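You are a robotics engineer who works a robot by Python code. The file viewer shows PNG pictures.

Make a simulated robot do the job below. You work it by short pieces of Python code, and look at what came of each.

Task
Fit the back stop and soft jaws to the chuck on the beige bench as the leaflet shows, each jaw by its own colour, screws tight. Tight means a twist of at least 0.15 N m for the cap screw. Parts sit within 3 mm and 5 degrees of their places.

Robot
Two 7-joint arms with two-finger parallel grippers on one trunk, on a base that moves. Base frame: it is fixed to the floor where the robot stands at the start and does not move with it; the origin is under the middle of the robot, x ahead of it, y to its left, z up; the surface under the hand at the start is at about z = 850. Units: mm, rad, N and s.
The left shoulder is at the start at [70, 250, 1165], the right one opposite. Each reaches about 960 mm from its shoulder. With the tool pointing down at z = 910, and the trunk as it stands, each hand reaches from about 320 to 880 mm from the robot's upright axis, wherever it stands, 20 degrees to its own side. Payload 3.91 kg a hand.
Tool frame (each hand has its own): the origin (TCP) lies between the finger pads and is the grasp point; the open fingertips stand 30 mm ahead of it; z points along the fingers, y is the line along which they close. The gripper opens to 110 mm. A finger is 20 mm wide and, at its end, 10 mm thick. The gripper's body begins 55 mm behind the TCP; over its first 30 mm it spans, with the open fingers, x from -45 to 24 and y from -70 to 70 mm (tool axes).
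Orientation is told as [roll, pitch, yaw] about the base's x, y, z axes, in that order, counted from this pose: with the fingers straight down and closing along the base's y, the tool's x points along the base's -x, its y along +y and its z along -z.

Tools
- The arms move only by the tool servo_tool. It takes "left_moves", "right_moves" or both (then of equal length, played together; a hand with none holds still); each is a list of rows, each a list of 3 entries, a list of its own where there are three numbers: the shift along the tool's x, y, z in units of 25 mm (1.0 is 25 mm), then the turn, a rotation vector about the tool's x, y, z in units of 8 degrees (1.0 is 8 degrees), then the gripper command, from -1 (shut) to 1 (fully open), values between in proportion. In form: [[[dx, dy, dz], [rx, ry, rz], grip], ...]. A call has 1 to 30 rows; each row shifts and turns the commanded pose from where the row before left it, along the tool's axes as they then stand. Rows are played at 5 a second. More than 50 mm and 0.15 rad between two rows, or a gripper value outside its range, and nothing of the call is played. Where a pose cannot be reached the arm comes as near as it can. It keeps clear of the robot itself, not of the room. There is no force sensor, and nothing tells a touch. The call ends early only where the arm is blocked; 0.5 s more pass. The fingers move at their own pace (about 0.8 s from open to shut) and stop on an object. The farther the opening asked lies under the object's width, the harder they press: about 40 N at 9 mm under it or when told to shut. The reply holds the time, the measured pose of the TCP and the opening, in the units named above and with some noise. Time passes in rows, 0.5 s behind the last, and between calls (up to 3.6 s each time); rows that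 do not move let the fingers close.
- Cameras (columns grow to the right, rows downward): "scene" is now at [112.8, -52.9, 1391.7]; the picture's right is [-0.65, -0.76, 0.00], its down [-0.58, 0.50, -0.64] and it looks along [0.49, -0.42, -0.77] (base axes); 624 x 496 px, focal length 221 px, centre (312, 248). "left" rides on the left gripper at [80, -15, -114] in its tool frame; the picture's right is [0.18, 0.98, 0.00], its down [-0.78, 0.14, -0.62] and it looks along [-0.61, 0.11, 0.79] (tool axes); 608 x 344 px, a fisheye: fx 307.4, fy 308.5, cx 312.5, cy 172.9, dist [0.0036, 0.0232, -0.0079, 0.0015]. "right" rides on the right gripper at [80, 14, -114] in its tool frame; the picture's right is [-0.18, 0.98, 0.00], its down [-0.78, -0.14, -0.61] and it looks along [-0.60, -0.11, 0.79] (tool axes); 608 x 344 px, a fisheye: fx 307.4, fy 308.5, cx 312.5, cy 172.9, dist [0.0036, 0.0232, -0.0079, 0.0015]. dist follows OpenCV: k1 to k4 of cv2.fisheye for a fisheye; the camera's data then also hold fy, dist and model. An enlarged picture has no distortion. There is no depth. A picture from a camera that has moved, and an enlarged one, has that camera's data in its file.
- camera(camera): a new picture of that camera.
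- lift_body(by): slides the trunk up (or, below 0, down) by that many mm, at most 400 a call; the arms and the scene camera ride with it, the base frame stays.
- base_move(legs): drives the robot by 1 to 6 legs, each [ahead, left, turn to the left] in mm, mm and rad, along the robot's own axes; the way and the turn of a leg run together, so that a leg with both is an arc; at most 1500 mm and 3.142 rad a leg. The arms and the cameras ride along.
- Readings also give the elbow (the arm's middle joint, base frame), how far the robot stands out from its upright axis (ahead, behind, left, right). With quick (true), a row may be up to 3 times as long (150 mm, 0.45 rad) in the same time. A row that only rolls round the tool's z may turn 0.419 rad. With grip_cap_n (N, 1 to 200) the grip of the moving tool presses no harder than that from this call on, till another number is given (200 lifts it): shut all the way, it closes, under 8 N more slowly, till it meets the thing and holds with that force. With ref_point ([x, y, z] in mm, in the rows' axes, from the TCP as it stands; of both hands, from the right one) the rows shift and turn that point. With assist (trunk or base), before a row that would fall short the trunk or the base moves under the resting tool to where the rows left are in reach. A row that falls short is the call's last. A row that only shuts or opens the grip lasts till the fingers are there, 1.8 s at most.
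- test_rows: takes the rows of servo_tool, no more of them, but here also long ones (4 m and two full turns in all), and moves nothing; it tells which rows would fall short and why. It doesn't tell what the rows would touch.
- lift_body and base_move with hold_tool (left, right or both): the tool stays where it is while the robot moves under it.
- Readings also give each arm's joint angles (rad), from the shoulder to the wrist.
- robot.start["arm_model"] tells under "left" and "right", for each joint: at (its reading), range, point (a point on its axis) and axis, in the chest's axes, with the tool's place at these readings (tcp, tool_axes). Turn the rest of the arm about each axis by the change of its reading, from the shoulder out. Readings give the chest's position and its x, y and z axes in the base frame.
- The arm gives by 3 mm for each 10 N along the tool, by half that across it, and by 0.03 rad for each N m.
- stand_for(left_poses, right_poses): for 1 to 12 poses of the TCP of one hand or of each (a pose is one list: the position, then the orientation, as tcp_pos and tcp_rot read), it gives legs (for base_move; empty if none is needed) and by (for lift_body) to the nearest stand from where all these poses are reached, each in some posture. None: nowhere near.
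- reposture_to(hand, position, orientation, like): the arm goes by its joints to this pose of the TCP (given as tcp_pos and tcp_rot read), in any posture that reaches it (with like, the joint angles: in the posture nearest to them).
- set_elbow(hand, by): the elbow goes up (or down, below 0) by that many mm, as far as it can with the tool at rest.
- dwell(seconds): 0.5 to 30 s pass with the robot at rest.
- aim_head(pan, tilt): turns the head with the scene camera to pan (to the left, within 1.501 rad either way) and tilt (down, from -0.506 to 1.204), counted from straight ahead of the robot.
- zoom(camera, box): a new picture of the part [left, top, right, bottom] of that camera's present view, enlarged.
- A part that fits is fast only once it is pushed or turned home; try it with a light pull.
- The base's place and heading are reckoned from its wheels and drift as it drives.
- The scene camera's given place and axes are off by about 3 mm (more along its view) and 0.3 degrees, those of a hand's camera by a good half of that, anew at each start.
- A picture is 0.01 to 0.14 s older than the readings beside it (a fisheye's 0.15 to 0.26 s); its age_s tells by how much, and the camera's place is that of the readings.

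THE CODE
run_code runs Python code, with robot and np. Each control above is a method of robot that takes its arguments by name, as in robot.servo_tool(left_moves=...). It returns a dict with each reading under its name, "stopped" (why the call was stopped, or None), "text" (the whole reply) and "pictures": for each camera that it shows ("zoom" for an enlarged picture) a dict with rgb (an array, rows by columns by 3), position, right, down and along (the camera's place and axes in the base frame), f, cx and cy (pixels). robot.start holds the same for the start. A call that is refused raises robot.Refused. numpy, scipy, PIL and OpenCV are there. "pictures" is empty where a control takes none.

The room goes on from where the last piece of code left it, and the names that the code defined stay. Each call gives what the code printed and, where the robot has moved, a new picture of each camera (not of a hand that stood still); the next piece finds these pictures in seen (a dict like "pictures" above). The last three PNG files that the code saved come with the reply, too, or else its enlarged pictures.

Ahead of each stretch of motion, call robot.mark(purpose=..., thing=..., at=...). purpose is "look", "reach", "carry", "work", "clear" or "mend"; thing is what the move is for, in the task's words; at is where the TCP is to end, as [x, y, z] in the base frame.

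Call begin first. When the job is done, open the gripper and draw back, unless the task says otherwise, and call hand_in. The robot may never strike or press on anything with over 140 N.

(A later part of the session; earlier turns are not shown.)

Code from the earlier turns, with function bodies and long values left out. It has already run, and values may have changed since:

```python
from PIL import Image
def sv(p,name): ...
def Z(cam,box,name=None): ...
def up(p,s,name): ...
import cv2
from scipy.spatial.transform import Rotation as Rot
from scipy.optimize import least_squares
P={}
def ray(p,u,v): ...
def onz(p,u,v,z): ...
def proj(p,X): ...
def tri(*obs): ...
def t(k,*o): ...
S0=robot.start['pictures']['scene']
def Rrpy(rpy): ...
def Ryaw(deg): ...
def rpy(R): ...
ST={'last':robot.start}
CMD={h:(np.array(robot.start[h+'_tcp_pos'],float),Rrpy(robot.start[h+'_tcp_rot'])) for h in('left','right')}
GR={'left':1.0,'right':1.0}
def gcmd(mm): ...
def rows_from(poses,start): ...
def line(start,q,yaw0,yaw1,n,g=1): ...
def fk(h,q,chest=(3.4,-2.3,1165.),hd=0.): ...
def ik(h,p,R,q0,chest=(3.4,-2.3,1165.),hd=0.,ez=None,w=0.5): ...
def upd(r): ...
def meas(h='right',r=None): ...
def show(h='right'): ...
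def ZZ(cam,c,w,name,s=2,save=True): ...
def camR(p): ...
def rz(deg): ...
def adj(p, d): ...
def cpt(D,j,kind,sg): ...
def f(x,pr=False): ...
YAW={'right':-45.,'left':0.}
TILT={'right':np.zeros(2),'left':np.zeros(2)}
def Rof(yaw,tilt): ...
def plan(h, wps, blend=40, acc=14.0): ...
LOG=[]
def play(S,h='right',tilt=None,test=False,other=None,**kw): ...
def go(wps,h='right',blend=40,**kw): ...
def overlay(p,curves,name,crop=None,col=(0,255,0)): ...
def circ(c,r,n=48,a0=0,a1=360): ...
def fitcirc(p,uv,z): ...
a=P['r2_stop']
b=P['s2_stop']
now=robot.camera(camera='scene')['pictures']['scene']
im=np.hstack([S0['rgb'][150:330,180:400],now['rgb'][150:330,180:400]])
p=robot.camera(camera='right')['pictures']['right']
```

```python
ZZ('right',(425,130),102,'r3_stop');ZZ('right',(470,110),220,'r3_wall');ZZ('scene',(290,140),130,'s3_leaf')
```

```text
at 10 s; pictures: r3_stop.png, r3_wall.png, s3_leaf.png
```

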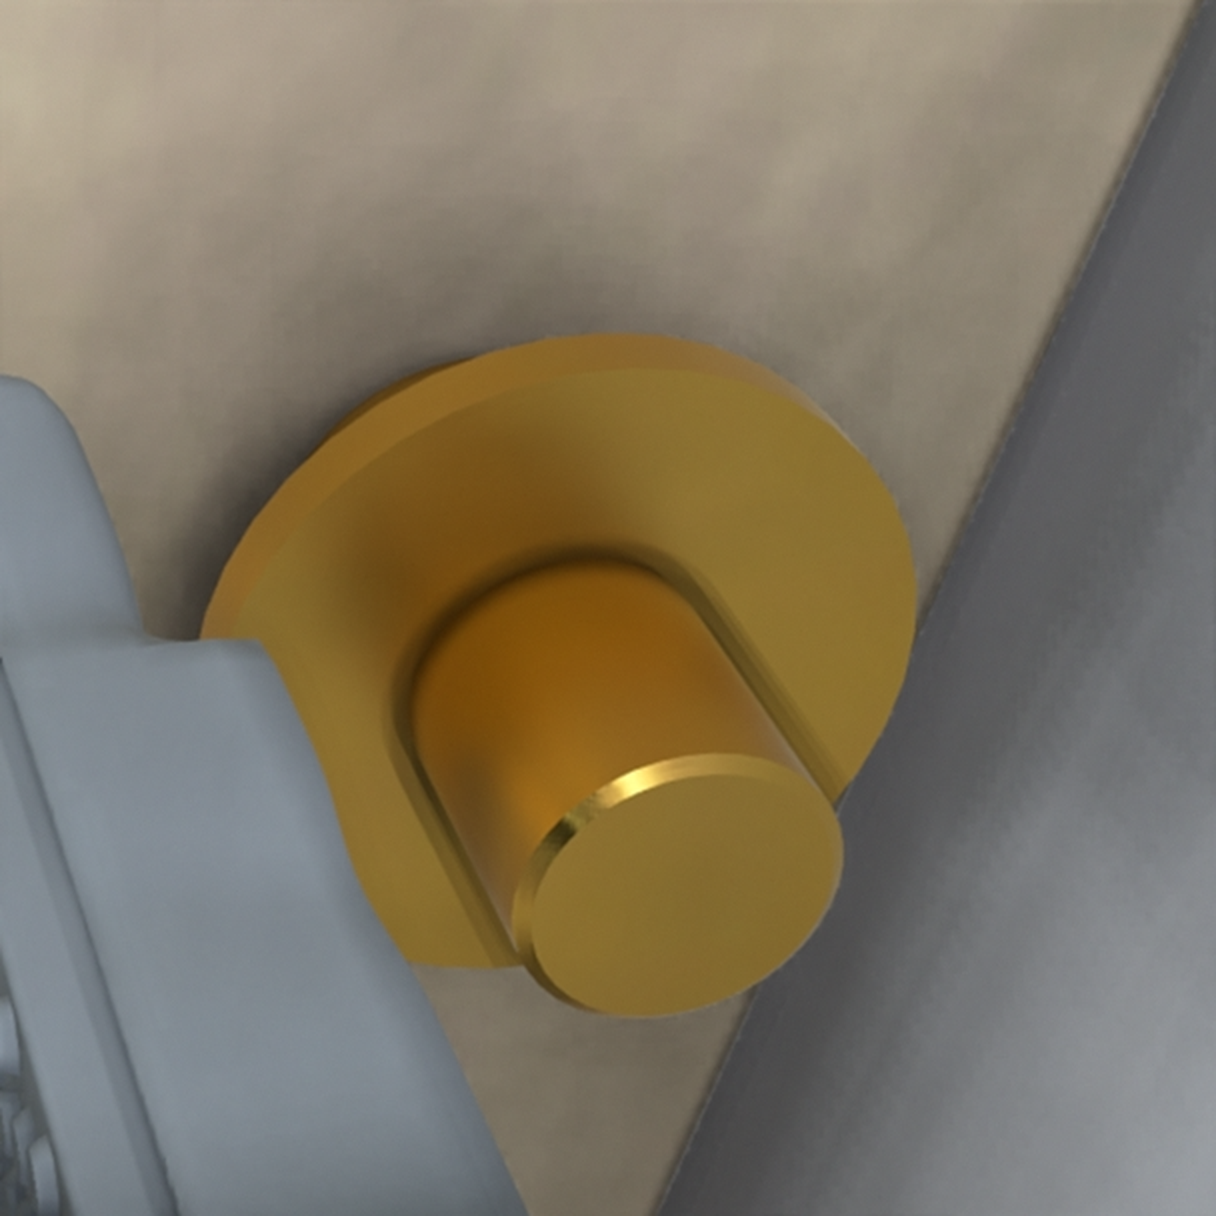

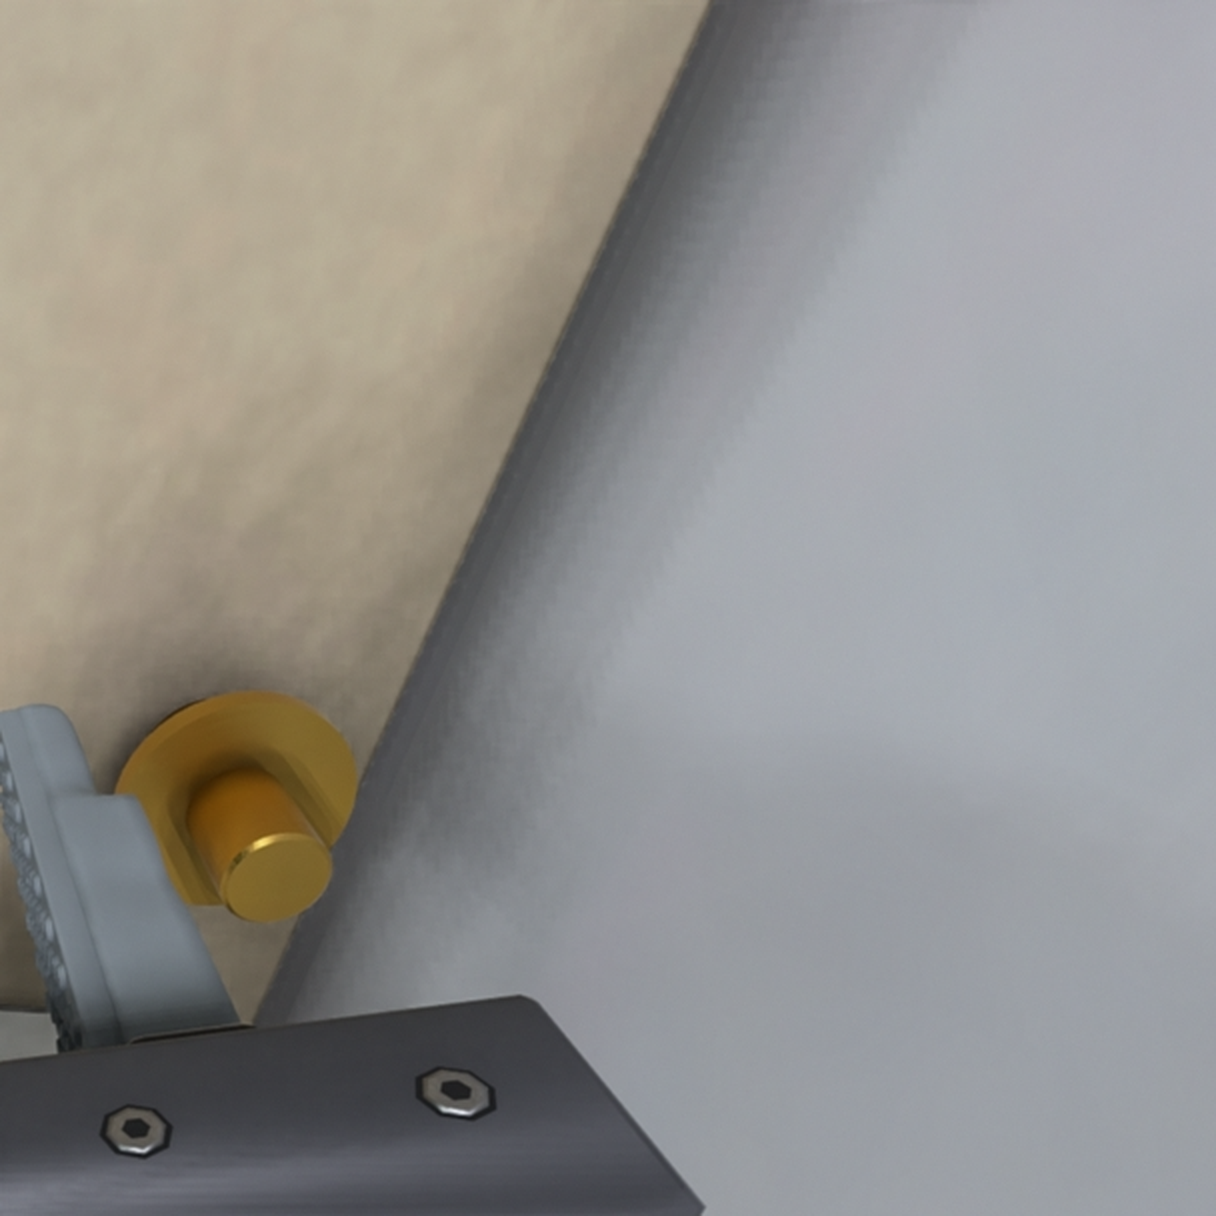

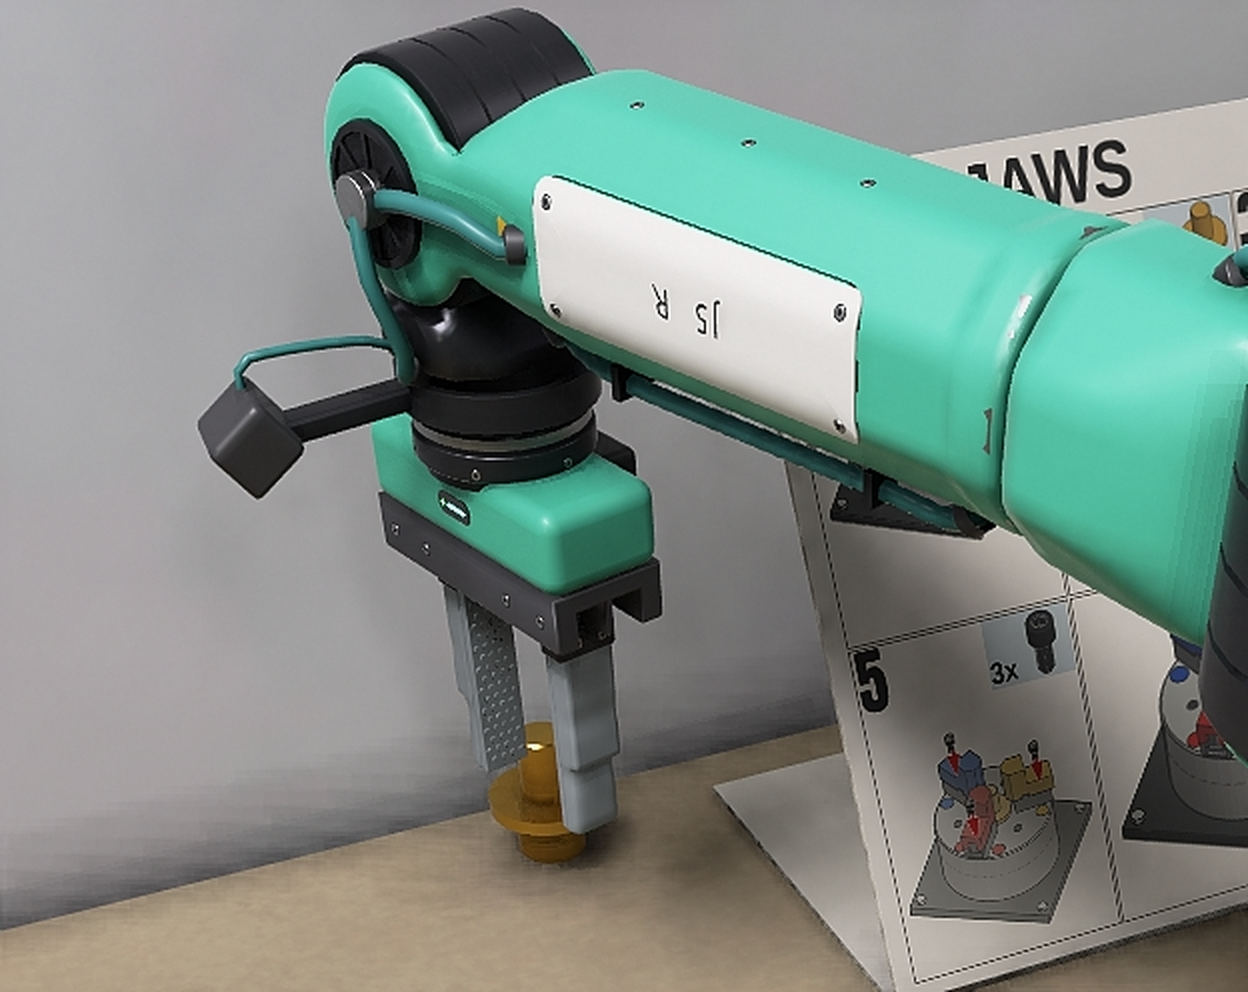

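```python
a=P['r3_stop']
for z in(872,875,878): print(z,fitcirc(a,[(640,368),(780,392),(880,480),(917,600),(900,700),(850,785),(450,410),(320,500),(240,610),(430,965),(500,967)],z),onz(P['s3_stop'],585,519,z))
for z in(900,903,906): print(z,fitcirc(a,[(720,773),(620,803),(545,875),(533,930),(570,995),(650,1016),(750,988),(820,925),(841,860),(810,797)],z),onz(P['s3_stop'],574,404,z))
print('edge',[onz(P['r3_wall'],u,v,850) for u,v in[(712,0),(365,780),(255,1022)]])
print('leaf base',onz(P['r3_wall'],0,1008,852),onz(P['s3_stop'],896,498,852),onz(P['s3_stop'],1243,915,850))
p=ZZ('right',(312,140),200,'r3_fing')
def intool(p,r=None):
    a,R=meas('right',r or p['read']); q=dict(p); q['position']=R.T@(np.array(p['position'])-a)
    for k in('right','down','along'): q[k]=R.T@np.array(p[k])
    return q
q=intool(p);print(q['position'],1000*Rot.from_matrix(camR(q)).as_rotvec())
print(proj(q,[[10,-25.15,30],[-10,-25.15,30],[10,25.15,30],[10,35.15,30]]))
```

```text
872 (array([ 850.76, -521.7 ,   26.92]), np.float64(0.2413719462775994)) [ 856.26 -517.25  872.  ]
875 (array([ 849.77, -519.72,   26.53]), np.float64(0.23783276820658728)) [ 851.96 -514.56  875.  ]
878 (array([ 848.77, -517.74,   26.13]), np.float64(0.23429359010924244)) [ 847.66 -511.86  878.  ]
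900 (array([ 851.43, -522.38,   10.49]), np.float64(0.13198026357098236)) [ 858.76 -519.38  900.  ]
903 (array([ 850.27, -520.08,   10.31]), np.float64(0.12973824324045502)) [ 854.2  -516.51  903.  ]
906 (array([ 849.11, -517.78,   10.13]), np.float64(0.1274962228923595)) [ 849.64 -513.65  906.  ]
edge [array([ 925.96, -393.63,  850.  ]), array([ 889.31, -532.71,  850.  ]), array([ 867.78, -611.7 ,  850.  ])]
leaf base [ 793.11 -590.77  852.  ] [ 841.98 -600.73  852.  ] [ 657.67 -553.94  850.  ]
[  78.02   14.79 -111.11] [-482.33 -579.66 1677.43]
[[320.5  507.73]
 [377.03 684.96]
 [862.77 417.93]
 [975.38 399.29]]
at 10 s; pictures: r3_fing.png
```

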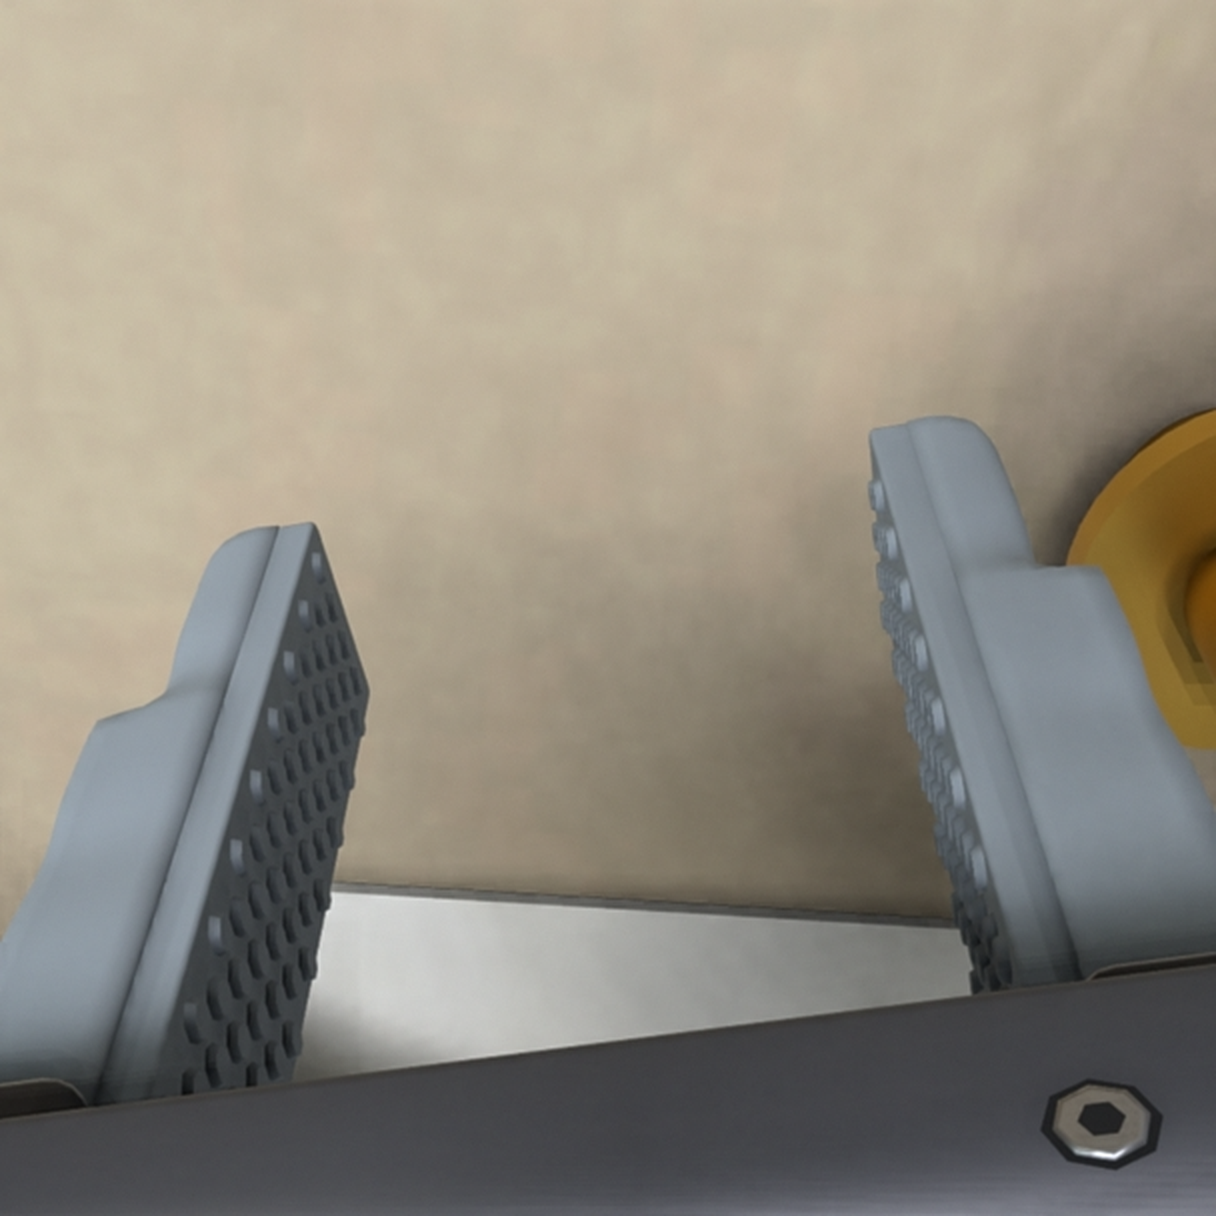

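```python
LEAN={'right':0.,'left':0.}
def Rof(yaw,tilt=(0,0),lean=0.): return Rot.from_rotvec([tilt[0],tilt[1],0]).as_matrix()@Ryaw(yaw)@Rot.from_euler('y',-lean,degrees=True).as_matrix()
def Wp(pos,yaw=None,gap=None,lean=None,v=42,b=40): return dict(pos=np.array(pos,float),yaw=yaw,gap=gap,lean=lean,v=v,b=b)
def cur(h='right'): return np.r_[CMD[h][0],YAW[h],(GR[h]+1)*55,LEAN[h]]
def plan(h,wps,acc=14.):
    W=[cur(h)]
    for w in wps: W.append(np.r_[w['pos'],[W[-1][3+i] if w[k] is None else w[k] for i,k in enumerate(('yaw','gap','lean'))]])
    V=[w['v'] for w in wps]; W=np.array(W,float)
    L=lambda a,b:max(np.linalg.norm(a[:3]-b[:3]),np.hypot(a[3]-b[3],a[5]-b[5])*42/8.0,1e-6)
    pts=[W[0]];vs=[V[0]]
    def seg(a,b,v):
        n=max(2,int(L(a,b)/0.25))
        for i in range(1,n+1): pts.append(a+(b-a)*i/n); vs.append(v)
    c0=W[0]
    for i in range(1,len(W)):
        if i<len(W)-1:
            l0,l1=L(W[i-1],W[i]),L(W[i],W[i+1]); b=min(wps[i-1]['b'],l0*.5,l1*.5)
            a=W[i]+(W[i-1]-W[i])*b/l0; c=W[i]+(W[i+1]-W[i])*b/l1
            seg(c0,a,V[i-1]); n=max(4,int(4*b))
            for k in range(1,n+1):
                u=k/n; pts.append((1-u)**2*a+2*u*(1-u)*W[i]+u*u*c); vs.append(V[i-1]*(1-u)+V[i]*u)
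            c0=c
        else: seg(c0,W[i],V[i-1])
    pts=np.array(pts);v=np.array(vs,float);ds=np.array([L(a,b) for a,b in zip(pts[:-1],pts[1:])])
    v[0]=min(v[0],4);v[-1]=min(v[-1],2)
    for i in range(1,len(v)): v[i]=min(v[i],np.sqrt(v[i-1]**2+2*acc*ds[i-1]))
    for i in range(len(v)-2,-1,-1): v[i]=min(v[i],np.sqrt(v[i+1]**2+2*acc*ds[i]))
    tt=np.r_[0,np.cumsum(ds/((v[1:]+v[:-1])/2))]; n=max(1,int(np.ceil(tt[-1])))
    return [np.array([np.interp(tt[-1]*k/n,tt,pts[:,j]) for j in range(6)]) for k in range(1,n+1)]
def logcam(h='right'):
    p=robot.camera(camera=h)['pictures'][h]; a,R=meas(h); ST['fish']=p
    LOG.append((CMD[h][0].copy(),CMD[h][1],a,R,np.array(p['position']),camR(p),ST['last'][h+'_joint angles']))
    print('cam in read',R.T@(p['position']-a),'in cmd',CMD[h][1].T@(p['position']-CMD[h][0]),'rot',1000*Rot.from_matrix(R.T@camR(p)).as_rotvec())
def setcur(h,s,R): CMD[h]=(s[:3].copy(),R); YAW[h]=s[3]; GR[h]=gcmd(s[4]); LEAN[h]=s[5]
def play(S,h='right',tilt=None,test=False,other=None,quiet=False,**kw):
    t0=TILT[h].copy(); t1=t0 if tilt is None else np.array(tilt,float); N=len(S)
    poses=[(s[:3],Rof(s[3],t0+(t1-t0)*(i+1)/N,s[5]),gcmd(s[4])) for i,s in enumerate(S)]
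    if test:
        st=int(np.ceil(N/30)); pp=poses[st-1::st] if st>1 else poses
        tx=robot.test_rows(**{h+'_moves':rows_from(pp,CMD[h])})['text']; print(N,'rows',tx); return 'every row is in reach' in tx
    nch=int(np.ceil(N/30)); sz=int(np.ceil(N/nch))
    for i in range(0,N,sz):
        ch=poses[i:i+sz]; a={h+'_moves':rows_from(ch,CMD[h])}; k=i+len(ch)-1
        if other is not None:
            OS=other+[other[-1]]*max(0,N-len(other)); och=[(s[:3],Rof(s[3],TILT['left'],s[5]),gcmd(s[4])) for s in OS[i:k+1]]
            a['left_moves']=rows_from(och,CMD['left'])
        r=upd(robot.servo_tool(**a,**kw))
        setcur(h,S[k],ch[-1][1]); TILT[h]=t0+(t1-t0)*(k+1)/N
        if other is not None: setcur('left',OS[k],och[-1][1])
        if r['stopped']: print('STOPPED',r['text']); raise RuntimeError('stopped')
    if not quiet: show(h); logcam(h)
    return r
def go(wps,h='right',check=True,**kw):
    S=plan(h,wps)
    if check and not kw.get('test') and not play(S,h,test=True): raise RuntimeError('not in reach')
    return play(S,h,**kw)
def grip(mm,h='right',**kw):
    s=cur(h); s[4]=mm; return play([s],h,**kw)
Rg=Rof(-38,lean=30); dirz=Rg[:,2]; G=np.array([849.5,-519.2,895])-20*dirz; print(G,dirz)
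go([Wp(G-45*dirz,-38,50,30),Wp(G,v=15)],test=True)
```

```text
[ 841.62 -513.04  912.32] [ 0.39 -0.31 -0.87]
12 rows every row is in reach
at 10 s; pictures: scene
```

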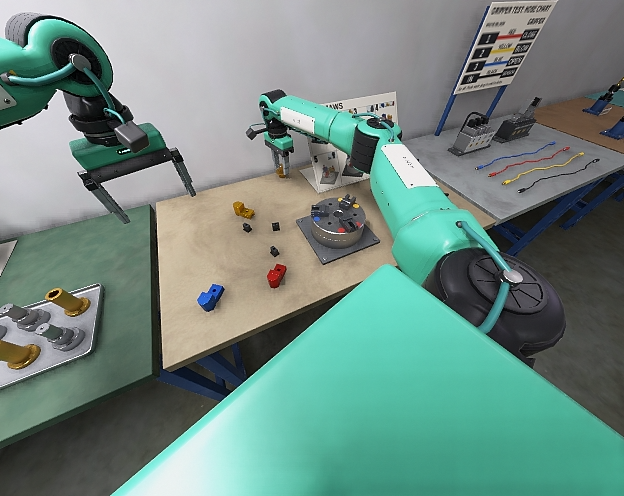

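```python
robot.mark(purpose='reach',thing='back stop',at=G.round(1).tolist())
go([Wp(G-40*dirz,-38,50,30)])
ZZ('right',(312,110),130,'r4_stop')
```

```text
11 rows every row is in reach
stopped None t 12.5 pos [825.8, -501.7, 947.3] rot [ -0.34 -30.08 -38.04] gap 50.3 q [1.553, 0.723, -1.684, 0.941, -1.951, 1.147, -2.142] elbow [381.3, -500.9, 1155.5] cmd [ 825.86 -500.73  946.96] [ -0. -30. -38.]
cam in read [  80.5    15.64 -112.83] in cmd [  80.     15.61 -112.63] rot [-482.92 -575.7  1678.55]
at 13 s; pictures: scene, right, r4_stop.png
```

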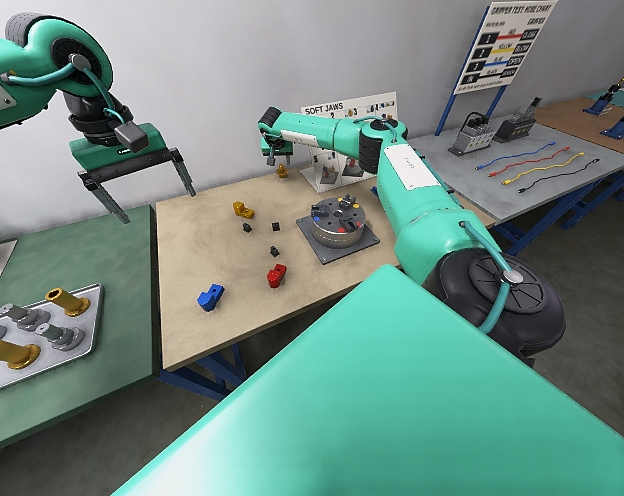

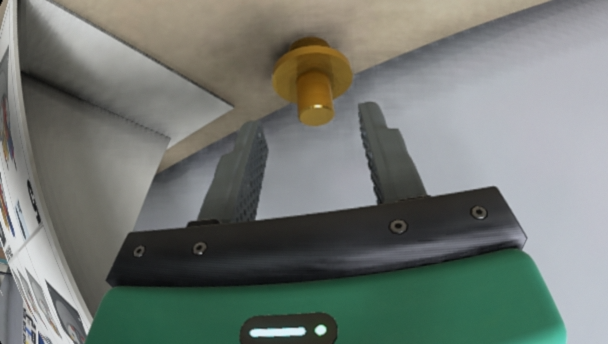

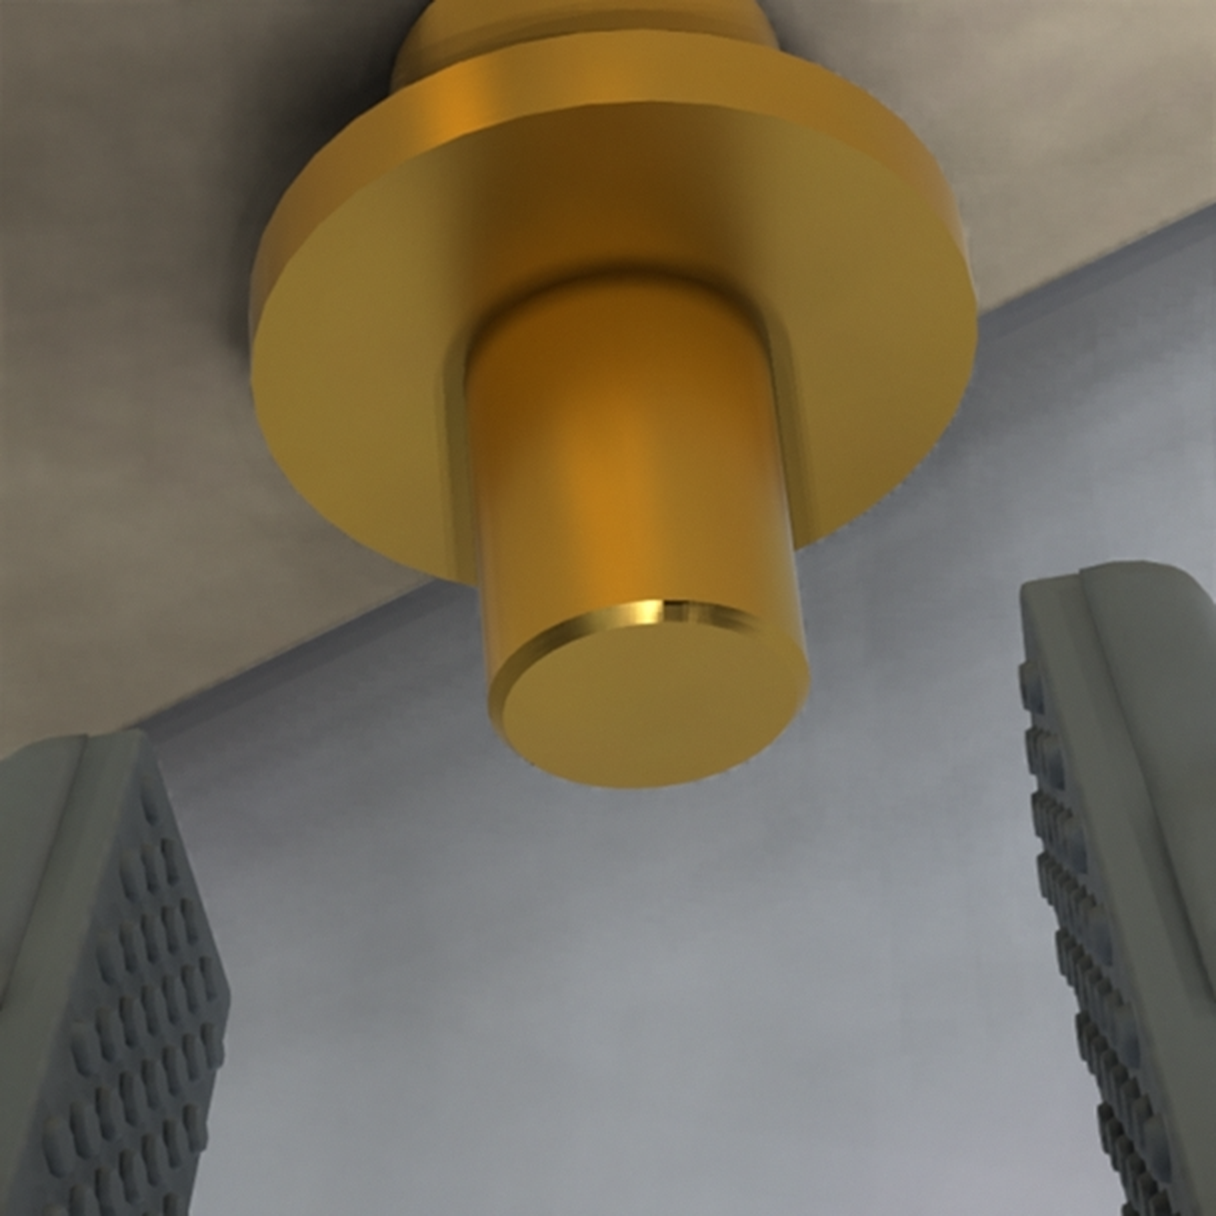

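```python
def fitcirc3(obs,x0):
    def f(x): return np.concatenate([np.linalg.norm(np.array([onz(p,u,v,x[2]) for u,v in uv])[:,:2]-x[:2],axis=1)-x[3] for p,uv in obs])
    s=least_squares(f,x0); return s.x,np.abs(s.fun).max()
fl3=[(640,368),(780,392),(880,480),(917,600),(900,700),(850,785),(450,410),(320,500),(240,610),(430,965),(500,967)]
tp3=[(720,773),(620,803),(545,875),(533,930),(570,995),(650,1016),(750,988),(820,925),(841,860),(810,797)]
fl4=[(640,101),(500,125),(370,185),(270,300),(252,375),(300,495),(400,565),(800,548),(900,480),(977,330),(930,205),(800,124)]
tp4=[(660,623),(570,645),(503,715),(540,768),(630,788),(730,768),(806,690),(770,640)]
print(fitcirc3([(P['r3_stop'],fl3),(P['r4_stop'],fl4)],[850,-519,876,26]))
print(fitcirc3([(P['r3_stop'],tp3),(P['r4_stop'],tp4)],[850,-519,904,10]))
for z in (874,876,878): print(fitcirc(P['r4_stop'],fl4,z),fitcirc(P['r4_stop'],tp4,z+28))
p=ZZ('right',(312,60),102,'r4_stop2')
```

```text
(array([ 848.36, -515.92,  879.96,   25.74]), np.float64(0.707721244000961))
(array([ 849.13, -516.76,  906.52,   10.12]), np.float64(0.9126143560195494))
(array([ 853.81, -520.44,   26.93]), np.float64(0.30478199185266774)) (array([ 854.7 , -520.9 ,   10.59]), np.float64(0.21962402363605982))
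(array([ 852.01, -518.76,   26.52]), np.float64(0.30011100336374597)) (array([ 852.39, -518.76,   10.38]), np.float64(0.21533867612392044))
(array([ 850.22, -517.09,   26.1 ]), np.float64(0.2954400149143339)) (array([ 850.08, -516.61,   10.18]), np.float64(0.21105332863227666))
at 13 s; pictures: r4_stop2.png
```

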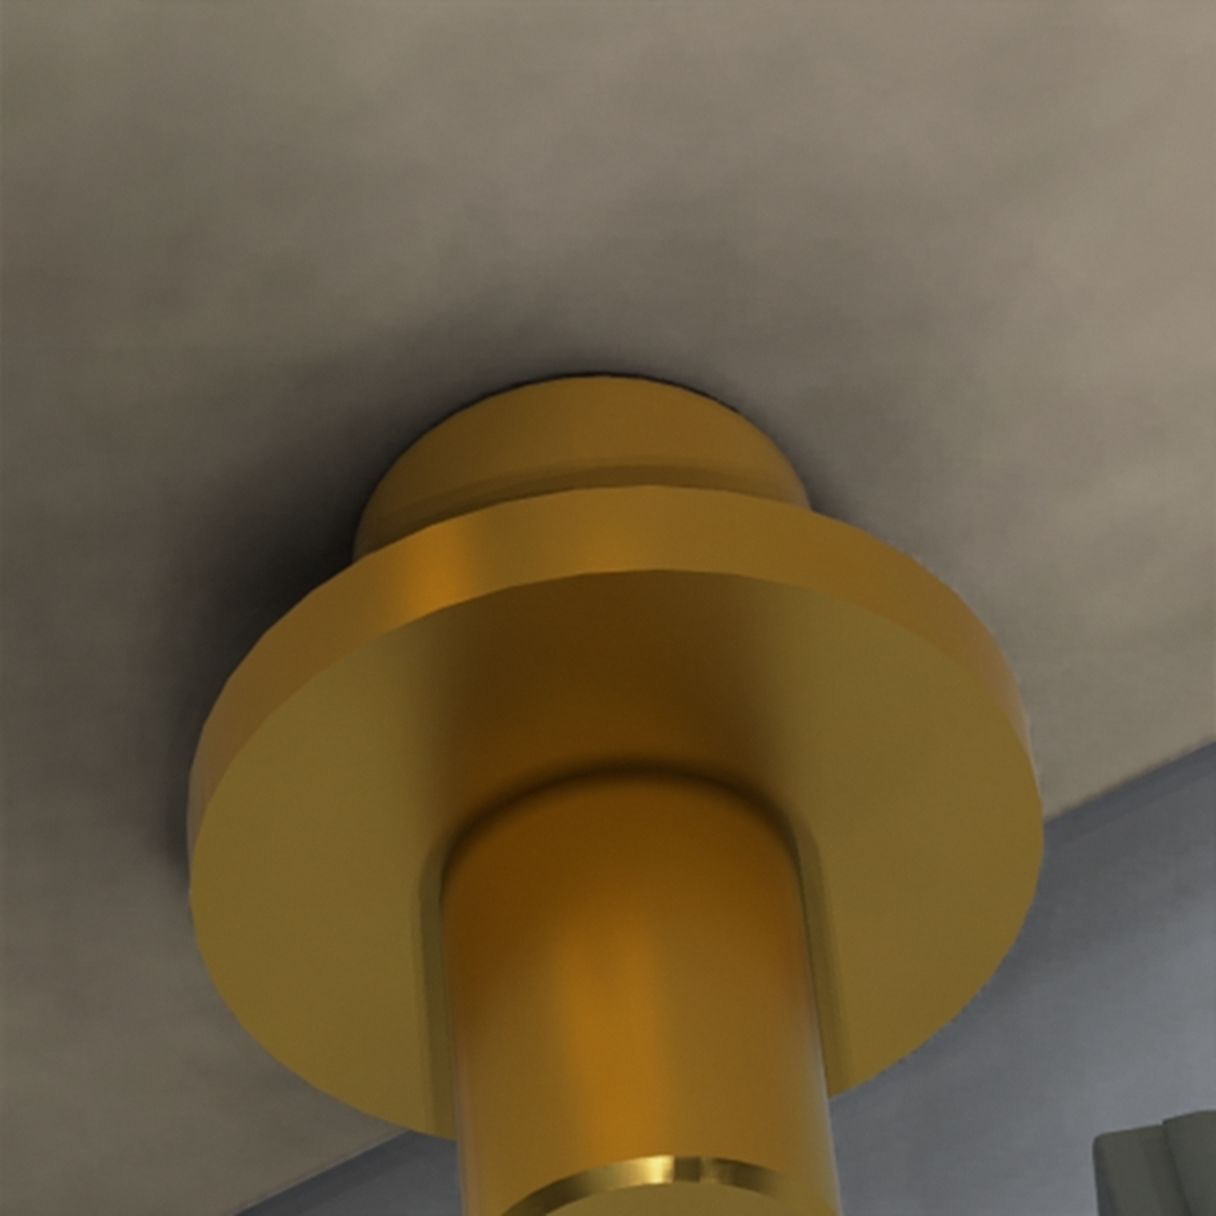

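```python
RM=Rot.from_rotvec(np.array([-482.3,-578.8,1678.0])/1000).as_matrix()
def tcam(p,pos,R=None):
    R=RM if R is None else R
    q=dict(p); q['position']=np.array(pos,float); q['right'],q['down'],q['along']=R.T; return q
FO=[('r1_ch',110.2,-1,1,248,736),('r1_ch',110.2,-1,-1,311,866),('r_ch',110.2,1,1,829,714),('r_p3',110.2,-1,1,946,896),('r_p3',110.2,-1,-1,1040,1106),
('r3_fing',50.3,-1,1,314,522),('r3_fing',50.3,-1,-1,370,692),('r3_fing',50.3,1,1,871,430),('r4_stop',50.3,-1,1,143,731),('r4_stop',50.3,-1,-1,231,998),('r4_stop',50.3,1,1,1021,584)]
def f(x):
    R=Rot.from_rotvec(x[5:8]/1000).as_matrix()@RM
    return np.r_[np.concatenate([proj(tcam(P[k],x[:3],R),[sx*x[3],sy*(g/2+x[4]),30])-(u,v) for k,g,sy,sx,u,v in FO]),x[5:8]/2]
s=least_squares(f,[80,14,-112,10,.7,0,0,0]);print(s.x,s.fun)
```

```text
[  78.62   14.85 -110.38    9.6     0.64   -0.31   -0.29    0.39] [ 2.35 -0.36 -0.08  1.99  0.19 -1.92 -1.39 -0.28  0.28 -1.27  0.34  1.16 -0.71  0.68 -0.83  1.08  0.54 -0.89 -0.68 -0.14  0.46  0.67 -0.16 -0.15
  0.19]
at 13 s; pictures: none, as the robot has not moved
```

```python
M=np.array([78.7,14.85,-110.7])
def viacmd(p,pos=None,R=None):
    pos=CMD['right'][0] if pos is None else pos; R=meas('right',p['read'])[1] if R is None else R
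    return tcam(p,pos+R@M,R@RM)
q=viacmd(P['r4_stop'])
zz=least_squares(lambda z:fitcirc(q,fl4,z[0])[0][2]-26,[878.],diff_step=1e-4).x[0]; c=fitcirc(q,fl4,zz)[0]; print(zz,c,fitcirc(q,tp4,zz+28))
G=np.array([c[0],c[1],zz+18.5])-20*dirz; print(G)
go([Wp(G,gap=40,v=15)])
grip(0)
ZZ('right',(312,90),130,'r5_stop')
```

```text
877.5569980457782 [ 851.13 -518.33   26.  ] (array([ 850.85, -517.65,   10.13]), np.float64(0.21769357809148815))
[ 843.25 -512.18  913.38]
4 rows every row is in reach
stopped None t 14.5 pos [844.6, -512.3, 912.4] rot [  0.   -29.97 -38.22] gap 39.6 q [1.494, 0.654, -1.672, 0.778, -1.923, 1.072, -2.217] elbow [399.4, -476.7, 1135.0] cmd [ 843.25 -512.18  913.38] [ -0. -30. -38.]
cam in read [  79.96   14.34 -113.51] in cmd [  79.35   15.55 -112.12] rot [-480.98 -574.01 1678.62]
stopped None t 15.0 pos [844.6, -512.4, 912.4] rot [  0.   -29.85 -38.22] gap 20.9 q [1.494, 0.653, -1.672, 0.777, -1.923, 1.073, -2.218] elbow [400.5, -478.3, 1134.9] cmd [ 843.25 -512.18  913.38] [ -0. -30. -38.]
cam in read [  80.09   14.34 -113.53] in cmd [  79.2    15.47 -112.26] rot [-481.25 -575.33 1678.22]
at 15 s; pictures: scene, right, r5_stop.png
```

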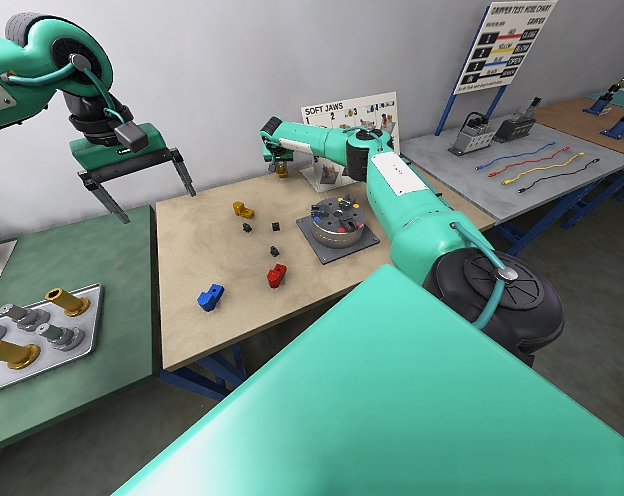

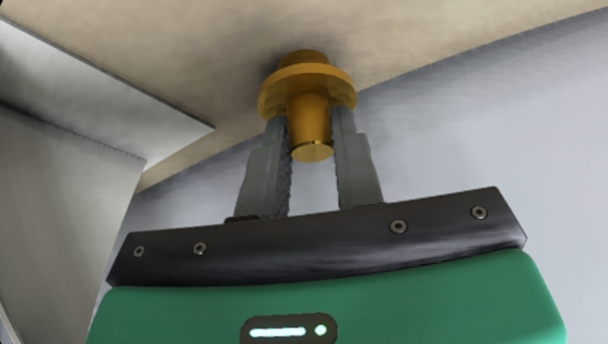

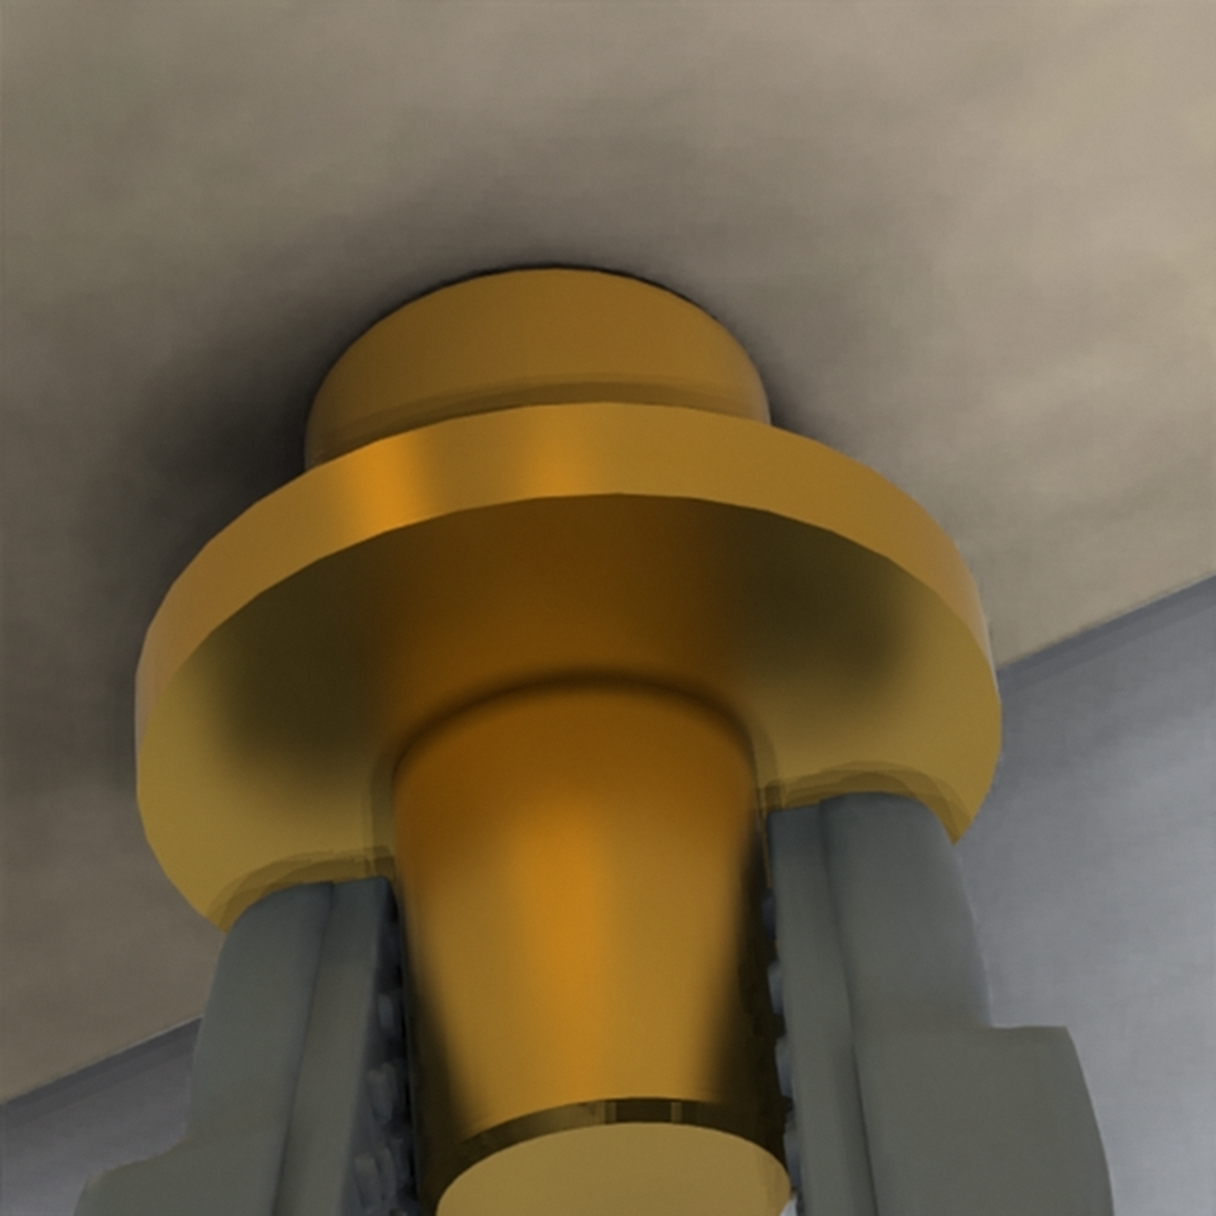

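```python
d2=Rof(-75,lean=30)[:,2]
Hv=np.array([454.5,-456,962+46.0])-20*d2; print(Hv)
robot.mark(purpose='carry',thing='back stop',at=[452,-446,977])
go([Wp(G+[-8,8,50],v=25,b=25),Wp((720,-450,1050),-50),Wp(Hv+[0,0,30],-75,b=25),Wp(Hv,v=15)])
ZZ('right',(310,80),200,'r6_ch');ZZ('right',(305,60),120,'r6_stop');ZZ('scene',(337,205),70,'s6')
```

```text
[ 451.91 -446.34 1025.32]
15 rows every row is in reach
stopped None t 18.5 pos [450.9, -445.8, 1024.5] rot [  0.   -29.62 -74.89] gap 21.0 q [1.813, 1.335, -1.742, 2.251, -1.918, 1.887, -0.995] elbow [181.2, -637.0, 1184.0] cmd [ 451.91 -446.34 1025.32] [  0. -30. -75.]
cam in read [  78.05   15.34 -111.9 ] in cmd [  78.42   14.26 -112.11] rot [-480.4  -576.19 1678.76]
at 18 s; pictures: scene, right, r6_ch.png, r6_stop.png, s6.png
```

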